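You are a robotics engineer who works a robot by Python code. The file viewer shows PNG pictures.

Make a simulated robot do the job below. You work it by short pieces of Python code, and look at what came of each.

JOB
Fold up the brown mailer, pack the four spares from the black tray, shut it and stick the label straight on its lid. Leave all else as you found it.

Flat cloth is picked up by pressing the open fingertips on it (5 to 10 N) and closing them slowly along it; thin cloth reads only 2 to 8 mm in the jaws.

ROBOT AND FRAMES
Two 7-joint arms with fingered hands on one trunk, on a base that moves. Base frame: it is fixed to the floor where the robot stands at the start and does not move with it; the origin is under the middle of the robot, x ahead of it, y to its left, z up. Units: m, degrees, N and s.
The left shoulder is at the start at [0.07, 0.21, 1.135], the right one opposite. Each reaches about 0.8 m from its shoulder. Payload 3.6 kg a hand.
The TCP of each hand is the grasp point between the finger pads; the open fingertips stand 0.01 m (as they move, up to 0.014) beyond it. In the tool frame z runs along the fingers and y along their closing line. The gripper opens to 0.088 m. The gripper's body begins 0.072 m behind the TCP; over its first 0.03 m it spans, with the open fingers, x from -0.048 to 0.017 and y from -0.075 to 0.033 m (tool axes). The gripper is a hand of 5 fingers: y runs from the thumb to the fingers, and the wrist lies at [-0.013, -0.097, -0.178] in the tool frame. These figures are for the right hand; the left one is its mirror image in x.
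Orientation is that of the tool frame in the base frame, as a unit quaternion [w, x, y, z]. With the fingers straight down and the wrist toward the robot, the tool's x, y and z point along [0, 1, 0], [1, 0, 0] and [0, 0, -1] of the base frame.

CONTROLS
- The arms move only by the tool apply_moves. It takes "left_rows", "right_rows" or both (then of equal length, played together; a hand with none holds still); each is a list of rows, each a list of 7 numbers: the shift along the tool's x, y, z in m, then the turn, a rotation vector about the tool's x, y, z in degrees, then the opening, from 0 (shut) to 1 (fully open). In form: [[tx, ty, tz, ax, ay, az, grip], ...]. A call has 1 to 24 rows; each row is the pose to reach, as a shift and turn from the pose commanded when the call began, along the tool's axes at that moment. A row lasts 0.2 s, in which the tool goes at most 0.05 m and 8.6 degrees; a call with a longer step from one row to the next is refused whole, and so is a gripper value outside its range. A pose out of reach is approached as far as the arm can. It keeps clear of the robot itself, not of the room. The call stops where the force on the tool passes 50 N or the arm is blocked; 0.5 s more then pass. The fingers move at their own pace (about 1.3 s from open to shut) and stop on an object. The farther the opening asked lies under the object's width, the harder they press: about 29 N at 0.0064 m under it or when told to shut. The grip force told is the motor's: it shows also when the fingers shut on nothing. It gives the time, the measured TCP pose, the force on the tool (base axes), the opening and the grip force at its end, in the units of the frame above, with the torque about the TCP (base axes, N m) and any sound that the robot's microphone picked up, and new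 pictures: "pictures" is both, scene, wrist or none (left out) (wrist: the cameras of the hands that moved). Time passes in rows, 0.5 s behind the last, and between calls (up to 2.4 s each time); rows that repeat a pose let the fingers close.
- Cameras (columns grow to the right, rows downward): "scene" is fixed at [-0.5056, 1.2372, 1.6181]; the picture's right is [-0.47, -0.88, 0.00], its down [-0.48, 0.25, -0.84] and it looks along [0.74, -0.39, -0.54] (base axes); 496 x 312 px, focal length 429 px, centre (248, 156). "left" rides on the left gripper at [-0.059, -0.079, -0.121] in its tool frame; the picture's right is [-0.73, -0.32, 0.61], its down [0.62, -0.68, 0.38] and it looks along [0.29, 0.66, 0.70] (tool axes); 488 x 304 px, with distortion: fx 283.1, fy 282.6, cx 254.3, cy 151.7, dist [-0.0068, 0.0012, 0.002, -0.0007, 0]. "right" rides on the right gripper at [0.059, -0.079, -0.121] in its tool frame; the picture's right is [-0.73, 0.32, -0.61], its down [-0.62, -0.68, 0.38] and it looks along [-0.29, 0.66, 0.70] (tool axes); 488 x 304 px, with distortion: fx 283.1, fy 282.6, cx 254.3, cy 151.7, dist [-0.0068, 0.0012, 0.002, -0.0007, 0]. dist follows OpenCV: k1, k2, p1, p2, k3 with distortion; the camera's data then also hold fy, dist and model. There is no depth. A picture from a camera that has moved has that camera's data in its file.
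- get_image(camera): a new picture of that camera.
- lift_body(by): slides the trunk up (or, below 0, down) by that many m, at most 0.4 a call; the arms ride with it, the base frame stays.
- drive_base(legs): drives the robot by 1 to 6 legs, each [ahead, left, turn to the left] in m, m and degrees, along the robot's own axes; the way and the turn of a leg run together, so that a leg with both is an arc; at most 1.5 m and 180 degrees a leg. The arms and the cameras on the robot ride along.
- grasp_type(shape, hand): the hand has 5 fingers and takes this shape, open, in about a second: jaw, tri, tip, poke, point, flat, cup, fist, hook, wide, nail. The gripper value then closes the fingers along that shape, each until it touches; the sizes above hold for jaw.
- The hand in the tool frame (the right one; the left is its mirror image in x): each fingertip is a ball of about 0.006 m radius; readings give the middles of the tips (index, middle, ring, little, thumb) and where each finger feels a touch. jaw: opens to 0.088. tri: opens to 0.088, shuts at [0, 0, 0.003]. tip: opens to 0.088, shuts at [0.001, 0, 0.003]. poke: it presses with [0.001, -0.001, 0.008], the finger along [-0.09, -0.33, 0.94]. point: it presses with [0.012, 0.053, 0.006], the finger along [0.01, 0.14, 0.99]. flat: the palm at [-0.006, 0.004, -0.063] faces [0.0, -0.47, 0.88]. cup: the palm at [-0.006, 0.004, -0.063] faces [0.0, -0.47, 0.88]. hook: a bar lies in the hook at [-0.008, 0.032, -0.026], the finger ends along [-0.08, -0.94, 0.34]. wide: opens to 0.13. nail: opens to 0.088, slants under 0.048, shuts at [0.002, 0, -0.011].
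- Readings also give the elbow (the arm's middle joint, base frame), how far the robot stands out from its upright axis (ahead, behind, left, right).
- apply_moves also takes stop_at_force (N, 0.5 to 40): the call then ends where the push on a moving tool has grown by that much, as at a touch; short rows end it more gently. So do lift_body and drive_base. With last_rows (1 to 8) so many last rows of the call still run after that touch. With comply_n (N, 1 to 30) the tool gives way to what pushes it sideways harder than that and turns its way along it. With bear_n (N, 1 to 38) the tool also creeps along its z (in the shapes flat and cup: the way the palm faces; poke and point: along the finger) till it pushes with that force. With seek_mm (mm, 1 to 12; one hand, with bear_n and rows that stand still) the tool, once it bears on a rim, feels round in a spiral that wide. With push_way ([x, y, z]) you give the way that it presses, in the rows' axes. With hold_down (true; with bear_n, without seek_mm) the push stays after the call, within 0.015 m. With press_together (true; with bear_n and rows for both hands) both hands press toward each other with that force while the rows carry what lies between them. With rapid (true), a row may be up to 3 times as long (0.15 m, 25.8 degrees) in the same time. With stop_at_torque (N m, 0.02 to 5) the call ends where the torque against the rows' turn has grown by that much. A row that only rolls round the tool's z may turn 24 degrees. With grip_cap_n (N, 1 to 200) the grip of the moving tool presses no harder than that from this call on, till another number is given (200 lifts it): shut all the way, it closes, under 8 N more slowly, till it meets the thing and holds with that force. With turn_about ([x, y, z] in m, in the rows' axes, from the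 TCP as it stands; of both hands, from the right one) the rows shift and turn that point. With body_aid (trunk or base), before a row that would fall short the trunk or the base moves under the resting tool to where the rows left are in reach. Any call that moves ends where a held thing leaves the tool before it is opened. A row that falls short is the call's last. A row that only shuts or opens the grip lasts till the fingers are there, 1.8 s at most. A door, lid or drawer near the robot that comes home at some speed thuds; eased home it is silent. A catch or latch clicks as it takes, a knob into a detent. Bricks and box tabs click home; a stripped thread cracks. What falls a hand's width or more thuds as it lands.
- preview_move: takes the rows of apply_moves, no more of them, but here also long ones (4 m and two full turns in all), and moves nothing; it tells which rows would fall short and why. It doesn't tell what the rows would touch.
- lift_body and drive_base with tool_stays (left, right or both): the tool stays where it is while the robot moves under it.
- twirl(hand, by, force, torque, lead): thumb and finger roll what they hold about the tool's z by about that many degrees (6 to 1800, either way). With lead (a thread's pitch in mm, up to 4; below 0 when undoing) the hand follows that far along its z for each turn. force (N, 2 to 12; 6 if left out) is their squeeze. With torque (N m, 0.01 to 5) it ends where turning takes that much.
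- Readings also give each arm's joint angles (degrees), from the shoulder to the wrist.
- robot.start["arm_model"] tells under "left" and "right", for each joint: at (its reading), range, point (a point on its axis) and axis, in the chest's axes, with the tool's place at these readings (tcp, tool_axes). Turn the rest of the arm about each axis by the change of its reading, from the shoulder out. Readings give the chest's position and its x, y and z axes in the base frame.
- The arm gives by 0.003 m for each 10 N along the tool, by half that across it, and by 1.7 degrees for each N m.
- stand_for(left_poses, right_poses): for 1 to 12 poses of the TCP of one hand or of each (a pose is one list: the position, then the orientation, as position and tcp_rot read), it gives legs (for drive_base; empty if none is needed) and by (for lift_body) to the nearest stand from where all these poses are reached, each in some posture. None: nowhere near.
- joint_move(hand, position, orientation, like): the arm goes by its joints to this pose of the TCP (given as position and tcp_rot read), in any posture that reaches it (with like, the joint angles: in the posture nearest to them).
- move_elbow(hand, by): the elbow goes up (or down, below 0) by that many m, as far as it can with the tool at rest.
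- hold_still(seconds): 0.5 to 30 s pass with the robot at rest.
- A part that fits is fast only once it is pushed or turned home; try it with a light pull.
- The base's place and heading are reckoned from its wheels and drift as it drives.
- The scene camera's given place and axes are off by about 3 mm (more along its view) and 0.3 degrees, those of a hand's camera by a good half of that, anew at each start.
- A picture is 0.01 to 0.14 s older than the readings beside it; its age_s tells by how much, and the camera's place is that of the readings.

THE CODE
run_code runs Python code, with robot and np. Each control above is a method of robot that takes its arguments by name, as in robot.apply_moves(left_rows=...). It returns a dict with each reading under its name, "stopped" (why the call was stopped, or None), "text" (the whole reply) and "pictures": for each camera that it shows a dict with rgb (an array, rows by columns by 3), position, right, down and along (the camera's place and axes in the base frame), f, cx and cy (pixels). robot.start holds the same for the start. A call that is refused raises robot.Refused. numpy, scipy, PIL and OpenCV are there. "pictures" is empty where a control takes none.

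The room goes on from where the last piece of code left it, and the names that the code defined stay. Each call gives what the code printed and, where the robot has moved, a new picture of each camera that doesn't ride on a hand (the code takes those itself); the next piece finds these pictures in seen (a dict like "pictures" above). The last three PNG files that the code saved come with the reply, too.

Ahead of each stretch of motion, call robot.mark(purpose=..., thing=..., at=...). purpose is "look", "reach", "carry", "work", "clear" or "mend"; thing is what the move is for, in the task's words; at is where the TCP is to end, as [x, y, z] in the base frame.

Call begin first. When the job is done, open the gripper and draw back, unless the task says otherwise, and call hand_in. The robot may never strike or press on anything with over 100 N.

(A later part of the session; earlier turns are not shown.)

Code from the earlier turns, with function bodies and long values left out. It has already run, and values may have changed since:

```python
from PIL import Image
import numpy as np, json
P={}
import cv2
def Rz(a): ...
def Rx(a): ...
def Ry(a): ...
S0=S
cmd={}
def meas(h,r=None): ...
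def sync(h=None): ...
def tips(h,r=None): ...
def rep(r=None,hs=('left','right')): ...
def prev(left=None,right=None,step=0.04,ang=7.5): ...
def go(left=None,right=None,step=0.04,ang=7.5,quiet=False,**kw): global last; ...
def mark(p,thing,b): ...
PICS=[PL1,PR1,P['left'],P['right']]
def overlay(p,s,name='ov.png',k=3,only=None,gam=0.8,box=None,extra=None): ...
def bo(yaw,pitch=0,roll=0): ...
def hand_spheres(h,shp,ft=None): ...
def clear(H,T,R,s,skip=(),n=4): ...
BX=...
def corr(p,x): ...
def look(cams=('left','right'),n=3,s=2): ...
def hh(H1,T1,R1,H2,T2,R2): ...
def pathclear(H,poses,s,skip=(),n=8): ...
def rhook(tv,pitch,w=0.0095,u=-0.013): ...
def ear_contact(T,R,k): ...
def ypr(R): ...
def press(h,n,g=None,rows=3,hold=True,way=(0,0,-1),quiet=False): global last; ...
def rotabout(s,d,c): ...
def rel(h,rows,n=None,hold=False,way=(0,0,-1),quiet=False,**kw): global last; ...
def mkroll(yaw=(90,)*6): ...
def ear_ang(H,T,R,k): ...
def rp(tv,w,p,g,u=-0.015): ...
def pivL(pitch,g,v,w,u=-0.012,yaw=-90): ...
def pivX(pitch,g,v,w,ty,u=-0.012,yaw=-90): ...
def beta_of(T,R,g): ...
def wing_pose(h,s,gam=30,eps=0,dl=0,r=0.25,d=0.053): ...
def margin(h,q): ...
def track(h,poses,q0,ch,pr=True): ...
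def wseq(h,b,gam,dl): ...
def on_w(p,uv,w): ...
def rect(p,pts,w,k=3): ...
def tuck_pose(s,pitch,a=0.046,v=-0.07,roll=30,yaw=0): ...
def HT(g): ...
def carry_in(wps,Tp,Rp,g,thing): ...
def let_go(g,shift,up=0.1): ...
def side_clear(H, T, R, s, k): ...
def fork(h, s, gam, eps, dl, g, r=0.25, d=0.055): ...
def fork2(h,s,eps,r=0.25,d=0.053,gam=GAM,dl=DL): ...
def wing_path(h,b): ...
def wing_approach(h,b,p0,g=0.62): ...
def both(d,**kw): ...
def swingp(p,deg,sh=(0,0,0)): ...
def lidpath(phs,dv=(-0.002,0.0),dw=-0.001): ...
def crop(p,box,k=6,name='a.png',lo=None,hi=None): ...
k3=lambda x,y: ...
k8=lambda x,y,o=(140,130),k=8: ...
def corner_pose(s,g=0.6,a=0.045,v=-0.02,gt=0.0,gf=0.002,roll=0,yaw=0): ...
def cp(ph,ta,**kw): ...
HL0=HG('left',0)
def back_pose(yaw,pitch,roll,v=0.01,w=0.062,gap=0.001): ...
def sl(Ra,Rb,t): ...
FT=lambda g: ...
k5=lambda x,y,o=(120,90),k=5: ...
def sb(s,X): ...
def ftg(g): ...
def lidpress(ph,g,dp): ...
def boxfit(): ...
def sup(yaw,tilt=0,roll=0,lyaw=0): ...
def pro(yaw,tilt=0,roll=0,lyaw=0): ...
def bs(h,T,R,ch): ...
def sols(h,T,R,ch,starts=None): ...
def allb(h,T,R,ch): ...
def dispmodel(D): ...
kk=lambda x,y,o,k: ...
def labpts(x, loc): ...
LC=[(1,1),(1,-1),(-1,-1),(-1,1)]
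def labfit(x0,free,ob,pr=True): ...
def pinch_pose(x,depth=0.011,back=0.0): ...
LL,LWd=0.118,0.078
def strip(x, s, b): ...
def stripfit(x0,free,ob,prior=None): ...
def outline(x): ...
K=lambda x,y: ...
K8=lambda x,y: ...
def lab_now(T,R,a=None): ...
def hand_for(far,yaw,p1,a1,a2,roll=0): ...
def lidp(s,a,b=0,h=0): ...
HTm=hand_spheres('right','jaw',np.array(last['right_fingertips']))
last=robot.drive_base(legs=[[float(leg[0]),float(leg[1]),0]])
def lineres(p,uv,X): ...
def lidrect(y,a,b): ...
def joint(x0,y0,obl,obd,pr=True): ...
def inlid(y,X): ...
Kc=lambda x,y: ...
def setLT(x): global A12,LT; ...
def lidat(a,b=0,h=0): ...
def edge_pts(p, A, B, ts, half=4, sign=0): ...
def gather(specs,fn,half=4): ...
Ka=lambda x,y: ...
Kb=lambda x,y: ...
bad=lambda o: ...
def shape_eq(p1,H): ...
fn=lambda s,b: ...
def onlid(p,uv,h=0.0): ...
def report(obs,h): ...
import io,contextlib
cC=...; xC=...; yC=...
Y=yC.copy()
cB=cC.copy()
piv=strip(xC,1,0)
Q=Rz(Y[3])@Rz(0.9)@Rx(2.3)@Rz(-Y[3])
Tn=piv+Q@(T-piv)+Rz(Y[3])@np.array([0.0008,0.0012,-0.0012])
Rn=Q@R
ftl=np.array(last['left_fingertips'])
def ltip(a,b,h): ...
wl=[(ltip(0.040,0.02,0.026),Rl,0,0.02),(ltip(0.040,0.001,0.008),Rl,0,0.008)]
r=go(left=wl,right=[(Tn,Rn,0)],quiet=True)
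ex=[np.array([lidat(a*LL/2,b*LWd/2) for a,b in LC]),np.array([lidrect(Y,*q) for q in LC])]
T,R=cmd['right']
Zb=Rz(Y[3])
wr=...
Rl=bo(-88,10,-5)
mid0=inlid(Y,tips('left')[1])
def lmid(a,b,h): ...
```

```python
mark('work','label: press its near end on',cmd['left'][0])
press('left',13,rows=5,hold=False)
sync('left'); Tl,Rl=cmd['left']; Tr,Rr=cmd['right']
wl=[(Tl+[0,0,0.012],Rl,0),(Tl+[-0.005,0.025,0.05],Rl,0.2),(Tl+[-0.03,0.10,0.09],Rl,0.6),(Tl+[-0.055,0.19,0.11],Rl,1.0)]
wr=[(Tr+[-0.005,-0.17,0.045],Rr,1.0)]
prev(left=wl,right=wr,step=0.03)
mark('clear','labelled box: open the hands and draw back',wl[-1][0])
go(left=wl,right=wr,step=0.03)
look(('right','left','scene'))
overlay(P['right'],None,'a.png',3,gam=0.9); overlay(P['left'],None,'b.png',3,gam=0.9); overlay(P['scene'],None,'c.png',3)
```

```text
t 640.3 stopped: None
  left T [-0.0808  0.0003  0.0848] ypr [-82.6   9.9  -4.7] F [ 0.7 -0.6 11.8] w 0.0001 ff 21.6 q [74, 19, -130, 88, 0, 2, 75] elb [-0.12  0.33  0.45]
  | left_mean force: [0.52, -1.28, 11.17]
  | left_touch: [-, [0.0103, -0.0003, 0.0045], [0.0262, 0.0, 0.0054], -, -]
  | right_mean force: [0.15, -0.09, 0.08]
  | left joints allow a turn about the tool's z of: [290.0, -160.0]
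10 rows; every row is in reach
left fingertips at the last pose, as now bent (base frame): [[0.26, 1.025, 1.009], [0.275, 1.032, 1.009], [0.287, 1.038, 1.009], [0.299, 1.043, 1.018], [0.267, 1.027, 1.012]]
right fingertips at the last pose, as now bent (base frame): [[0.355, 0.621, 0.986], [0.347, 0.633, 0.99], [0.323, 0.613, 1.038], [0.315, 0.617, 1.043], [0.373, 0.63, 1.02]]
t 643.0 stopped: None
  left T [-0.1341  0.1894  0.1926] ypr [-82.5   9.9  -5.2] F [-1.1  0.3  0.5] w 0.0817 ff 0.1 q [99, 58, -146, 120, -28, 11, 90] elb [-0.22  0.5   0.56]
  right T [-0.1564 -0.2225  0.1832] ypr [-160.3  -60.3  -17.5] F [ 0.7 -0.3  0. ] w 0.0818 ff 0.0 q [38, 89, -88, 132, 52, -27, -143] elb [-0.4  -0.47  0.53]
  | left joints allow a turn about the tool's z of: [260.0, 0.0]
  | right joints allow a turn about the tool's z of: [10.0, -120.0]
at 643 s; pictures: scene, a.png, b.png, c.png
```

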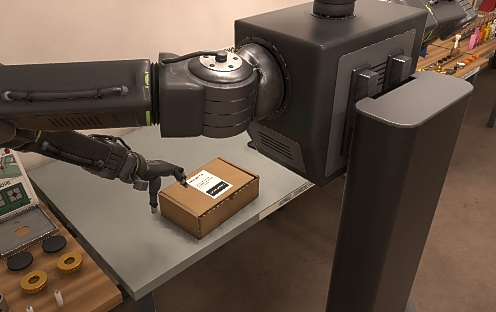

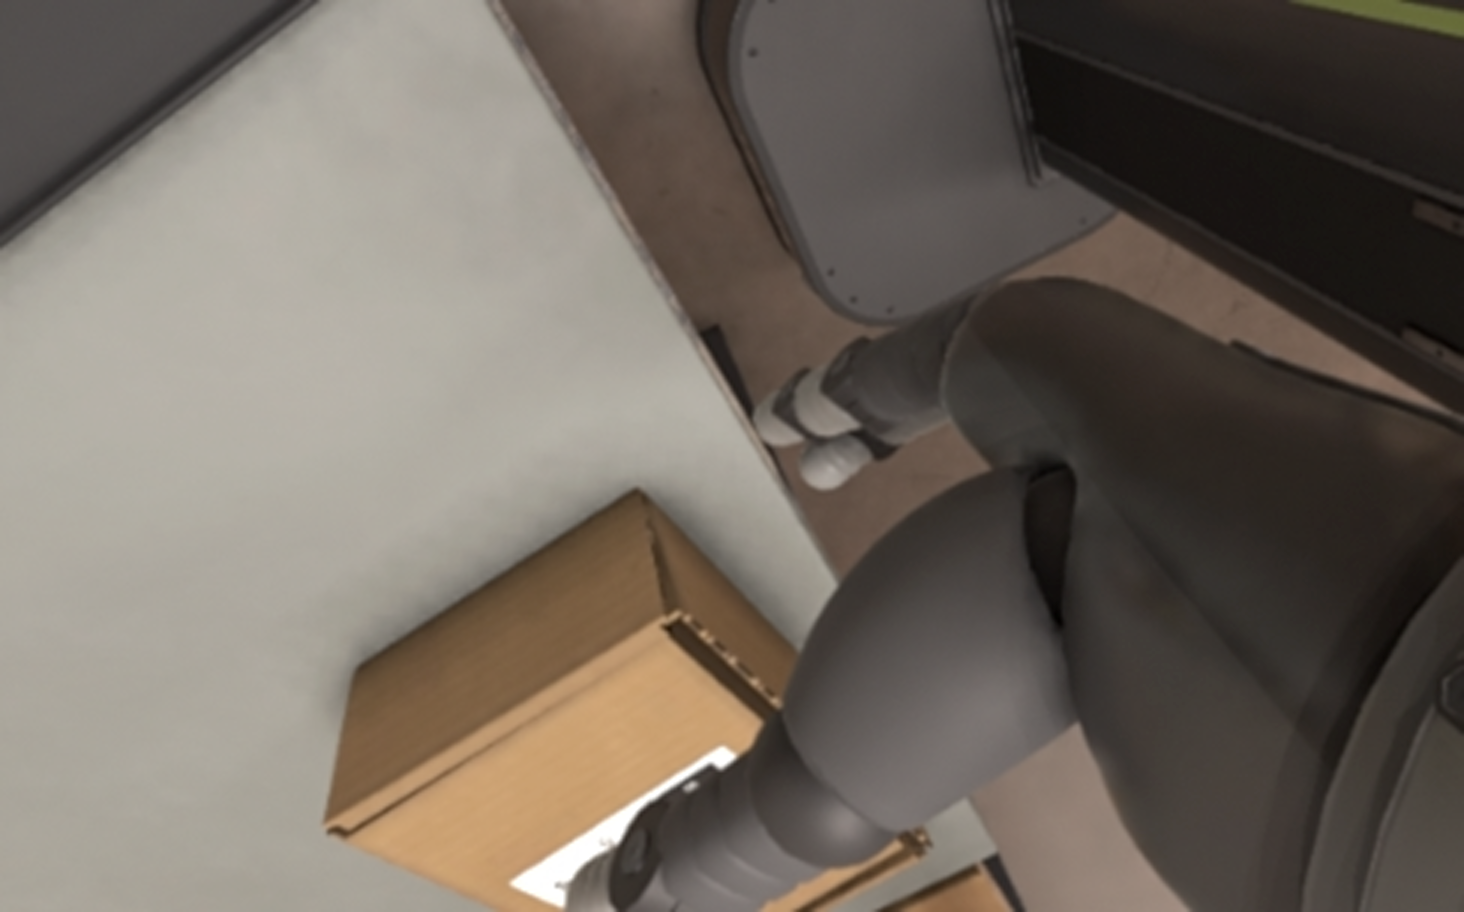

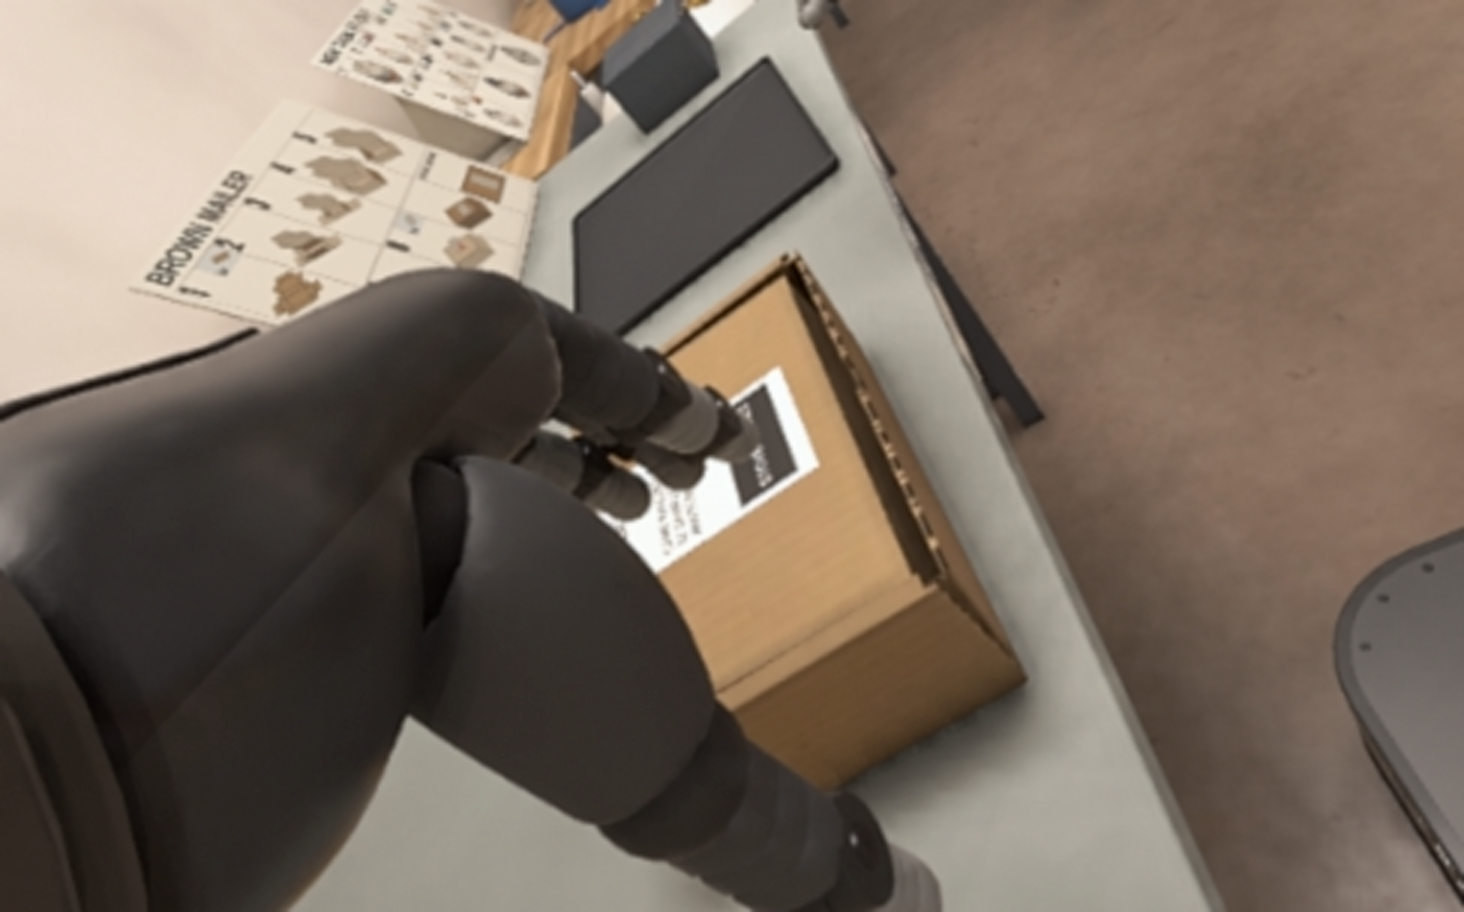

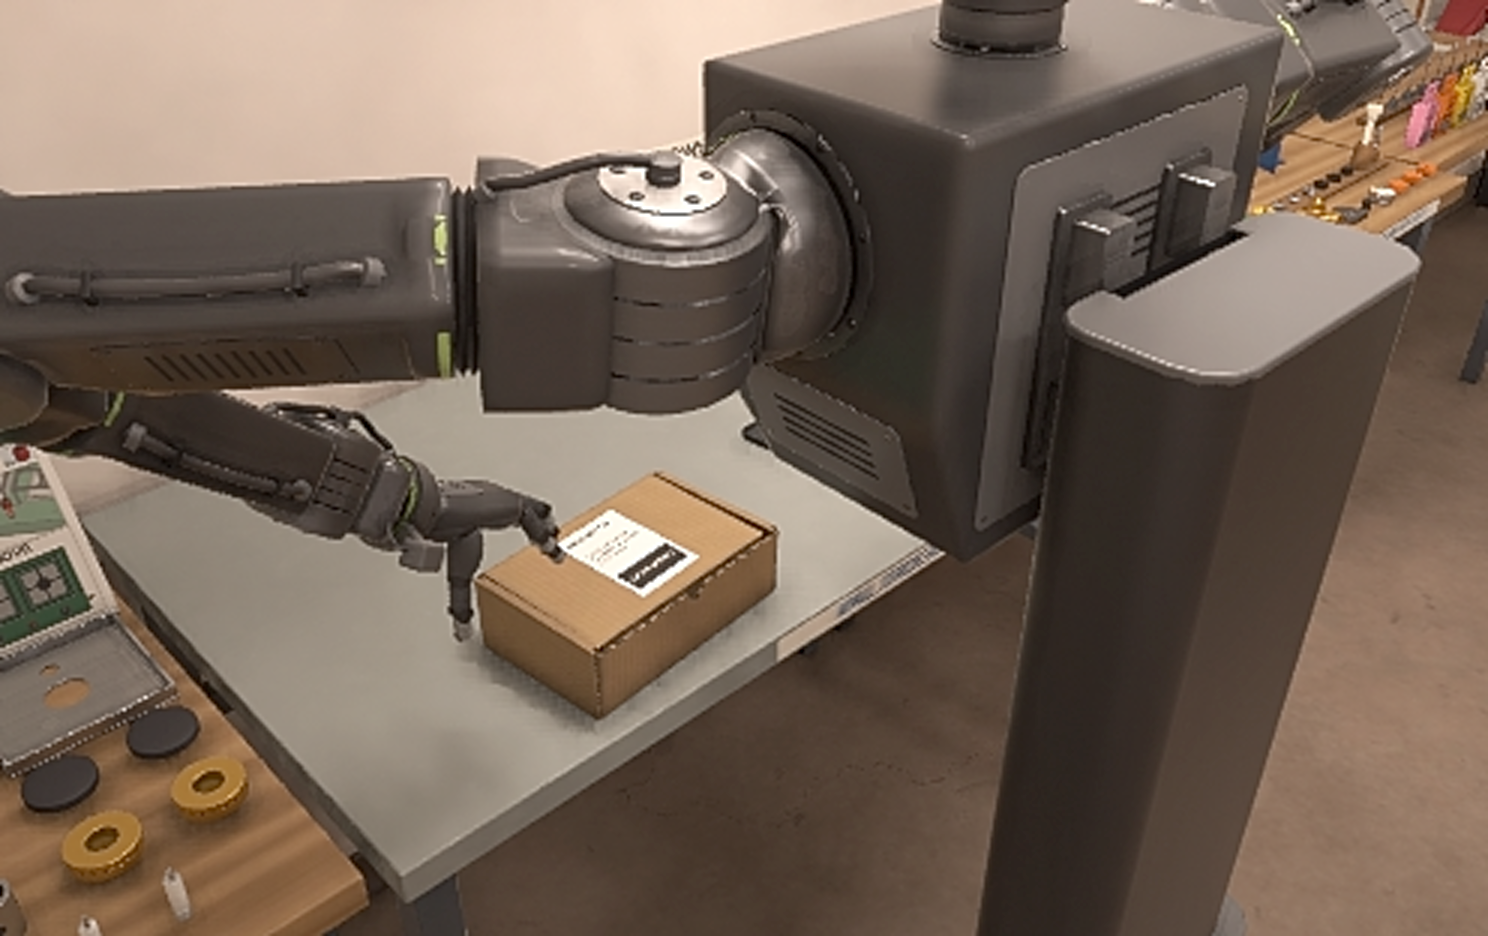

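```python
RF,LF,SF=P['right'],P['left'],P['scene']; Rprev=[p for p in PICS if p.get('cam')=='right' and abs(p['t']-639.2)<0.1][-1]
fn=lambda s,b:lidat(LL*(s-0.5),b*LWd/2,0.0005)
with contextlib.redirect_stdout(io.StringIO()):
    ol=gather([(Rprev,Rprev,(0,-1),(1,-1),np.linspace(0.05,0.95,10)),(Rprev,Rprev,(1,-1),(1,1),np.linspace(0.08,0.9,7)),(RF,RF,(0,-1),(1,-1),[0.03,0.07,0.4,0.5,0.6,0.7,0.8,0.9]),(LF,corr(LF,cB),(0,1),(1,1),np.linspace(0.05,0.75,8)),(LF,corr(LF,cB),(0,-1),(0,1),np.linspace(0.08,0.92,7))][:2],fn,3)
    od=gather([(Rprev,Rprev,(1,-1),(-1,-1),np.linspace(0.45,0.95,6)),(Rprev,Rprev,(-1,-1),(-1,1),np.linspace(0.05,0.6,8))],lambda a,b:lidrect(Y,a,b),3)
    ol2=gather([(LF,corr(LF,cB),(0,1),(1,1),np.linspace(0.05,0.7,8)),(LF,corr(LF,cB),(0,-1),(0,1),np.linspace(0.08,0.92,7))],fn,3)
    od2=gather([(LF,corr(LF,cB),(-1,-1),(-1,1),np.linspace(0.1,0.9,9))],lambda a,b:lidrect(Y,a,b),3)
print('label'); report(ol,0.0005); report(ol2,0.0005); print('lid'); report(od,0); report(od2,0)
Sd=[p for p in PICS if p.get('cam')=='scene' and abs(p['t']-616.5)<0.2][-1]
im=np.vstack([np.hstack([S0['rgb'],Sd['rgb']]),np.hstack([S0['rgb'],SF['rgb']])]); Image.fromarray(cv2.resize(im,None,fx=1.6,fy=1.6,interpolation=cv2.INTER_CUBIC)).save('a.png')
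overlay(SF,None,'b.png',8,box=(140,130,290,250))
print([clear(hand_spheres(h,'jaw'),*meas(h),BX,n=1) for h in ('left','right')])
```

```text
label
right [ 0 -1] [ 1 -1] mid [ 0.0003 -0.0384] angle 0.86 span 0.107
right [ 1 -1] [1 1] mid [ 0.058  -0.0014] angle 1.17 span 0.063
left [0 1] [1 1] mid [-0.0143  0.0367] angle 4.39 span 0.076
left [ 0 -1] [0 1] mid [-0.0566 -0.0009] angle 1.42 span 0.066
lid
right [ 1 -1] [-1 -1] mid [-0.0385 -0.1127] angle 1.91 span 0.062
right [-1 -1] [-1  1] mid [-0.0769 -0.0391] angle -0.29 span 0.123
left [-1 -1] [-1  1] mid [-0.0753 -0.0005] angle 0.09 span 0.18
[[(0.1114, 'sL', 'f1_1.0', [-0.066, 0.171, -0.117])], [(0.1241, 'front', 'f1_1.0', [-0.223, -0.199, -0.078])]]
at 643 s; pictures: a.png, b.png
```

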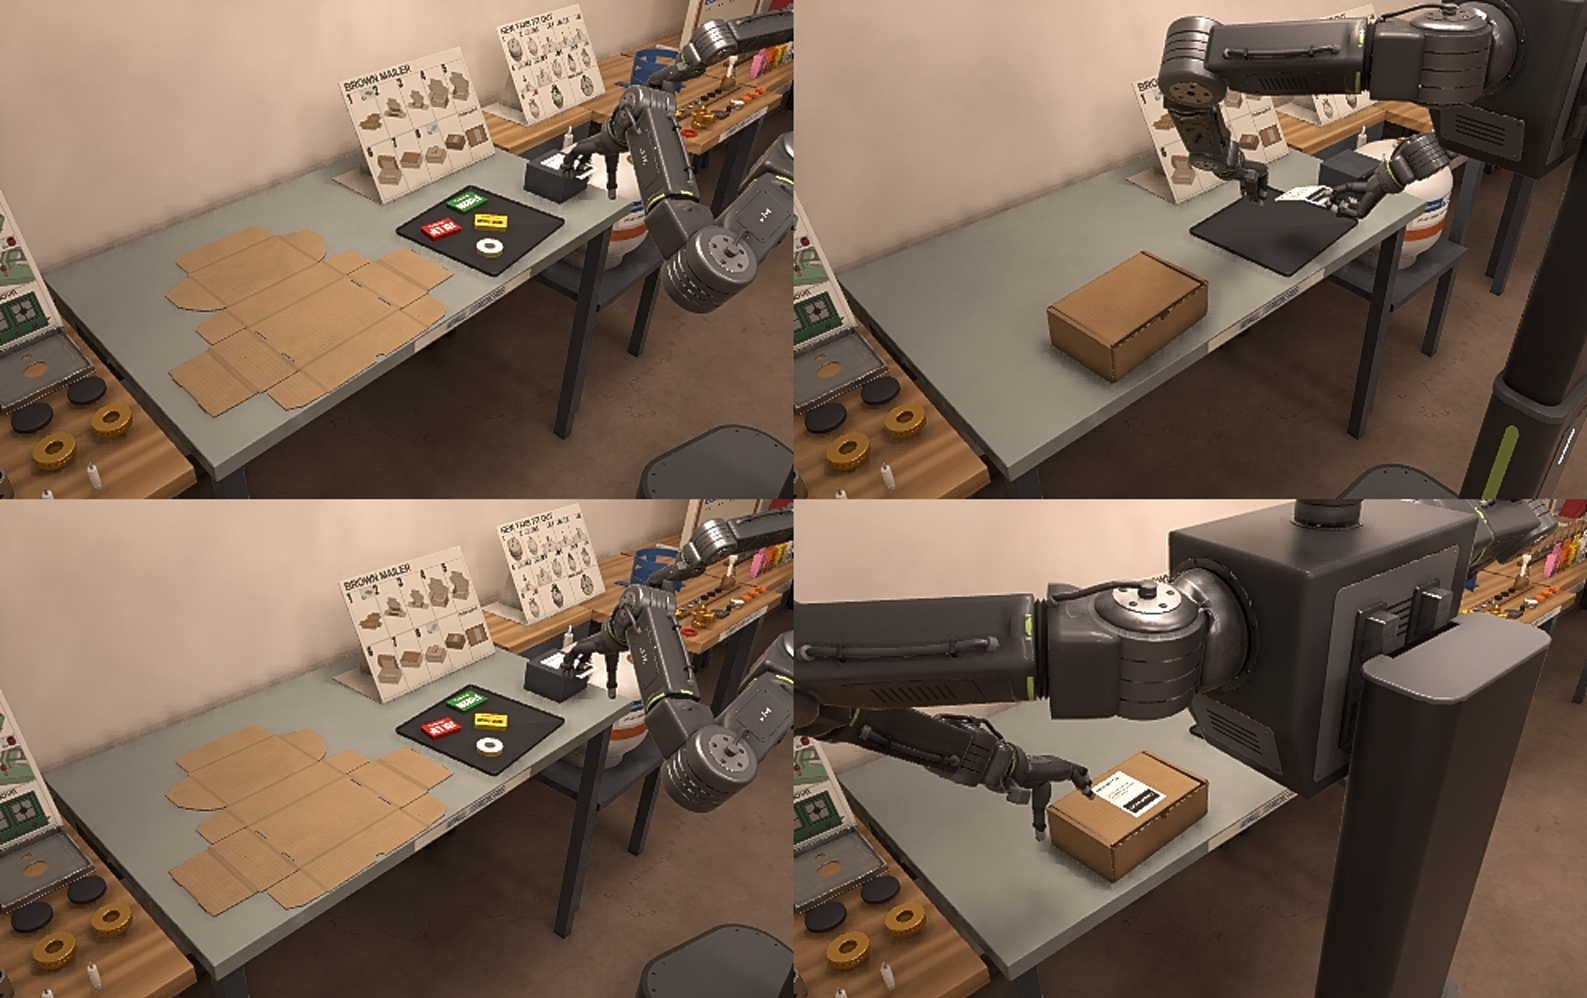

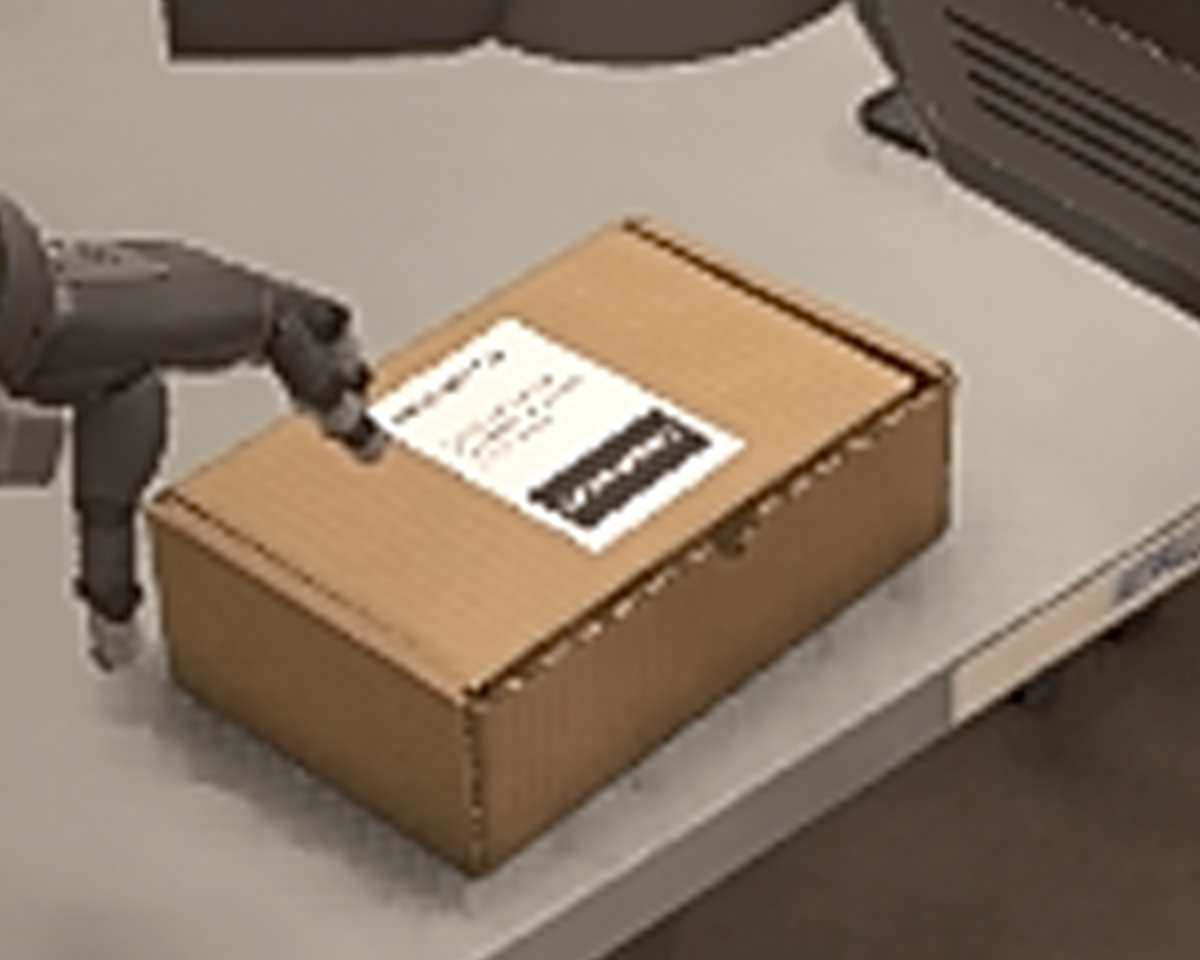

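```python
Lprev=[p for p in PICS if p.get('cam')=='left' and abs(p['t']-633.5)<0.1][-1]
a_=gather([(LF,corr(LF,cB),(0,1),(1,1),np.linspace(0.05,0.7,8))],fn,6); report(a_,0.0005)
b_=gather([(Lprev,corr(Lprev,cB),(0,1),(1,1),np.linspace(0.1,0.9,8)),(Lprev,corr(Lprev,cB),(0,-1),(1,-1),np.linspace(0.05,0.75,8)),(Lprev,corr(Lprev,cB),(0,-1),(0,1),np.linspace(0.1,0.85,6))],fn,6); report(b_,0.0005)
print('by hand:',[onlid(corr(LF,cB),k3(*q),0.0005).round(4) for q in ((819,465),(660,573))])
```

```text
left (0, 1) (1, 1) [(np.float64(1.0), 84), (np.float64(3.5), 142), (np.float64(3.2), 143), (np.float64(2.8), 88), (np.float64(0.2), 83), (np.float64(0.1), 87), (np.float64(-0.1), 99), (np.float64(-0.4), 95)]
left [0 1] [1 1] mid [-0.0143  0.0365] angle 4.77 span 0.076
left (0, 1) (1, 1) [(np.float64(2.0), 108), (np.float64(1.0), 115), (np.float64(-0.0), 116), (np.float64(-0.8), 100), (np.float64(-1.5), 99), (np.float64(-2.5), 96), (np.float64(-3.1), 88), (np.float64(-3.8), 65)]
left (0, -1) (1, -1) [(np.float64(1.5), 86), (np.float64(-4.2), 148), (np.float64(-4.5), 149), (np.float64(0.1), 94), (np.float64(-0.2), 95), (np.float64(-0.6), 93), (np.float64(-0.8), 93), (np.float64(-1.1), 92)]
left (0, -1) (0, 1) [(np.float64(0.5), 96), (np.float64(-0.1), 87), (np.float64(-0.6), 91), (np.float64(-1.4), 87), (np.float64(-2.2), 91), (np.float64(-3.0), 85)]
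left [0 1] [1 1] mid [-0.0001  0.0396] angle 1.72 span 0.094
left [ 0 -1] [ 1 -1] mid [-0.0117 -0.0378] angle -0.47 span 0.083
left [ 0 -1] [0 1] mid [-0.0595 -0.0022] angle 1.56 span 0.058
by hand: [array([-0.0576,  0.037 ]), array([0.0276, 0.0416])]
at 643 s; pictures: none, as the robot has not moved
```

Request:
hand_in()

```text
Handed in.
```

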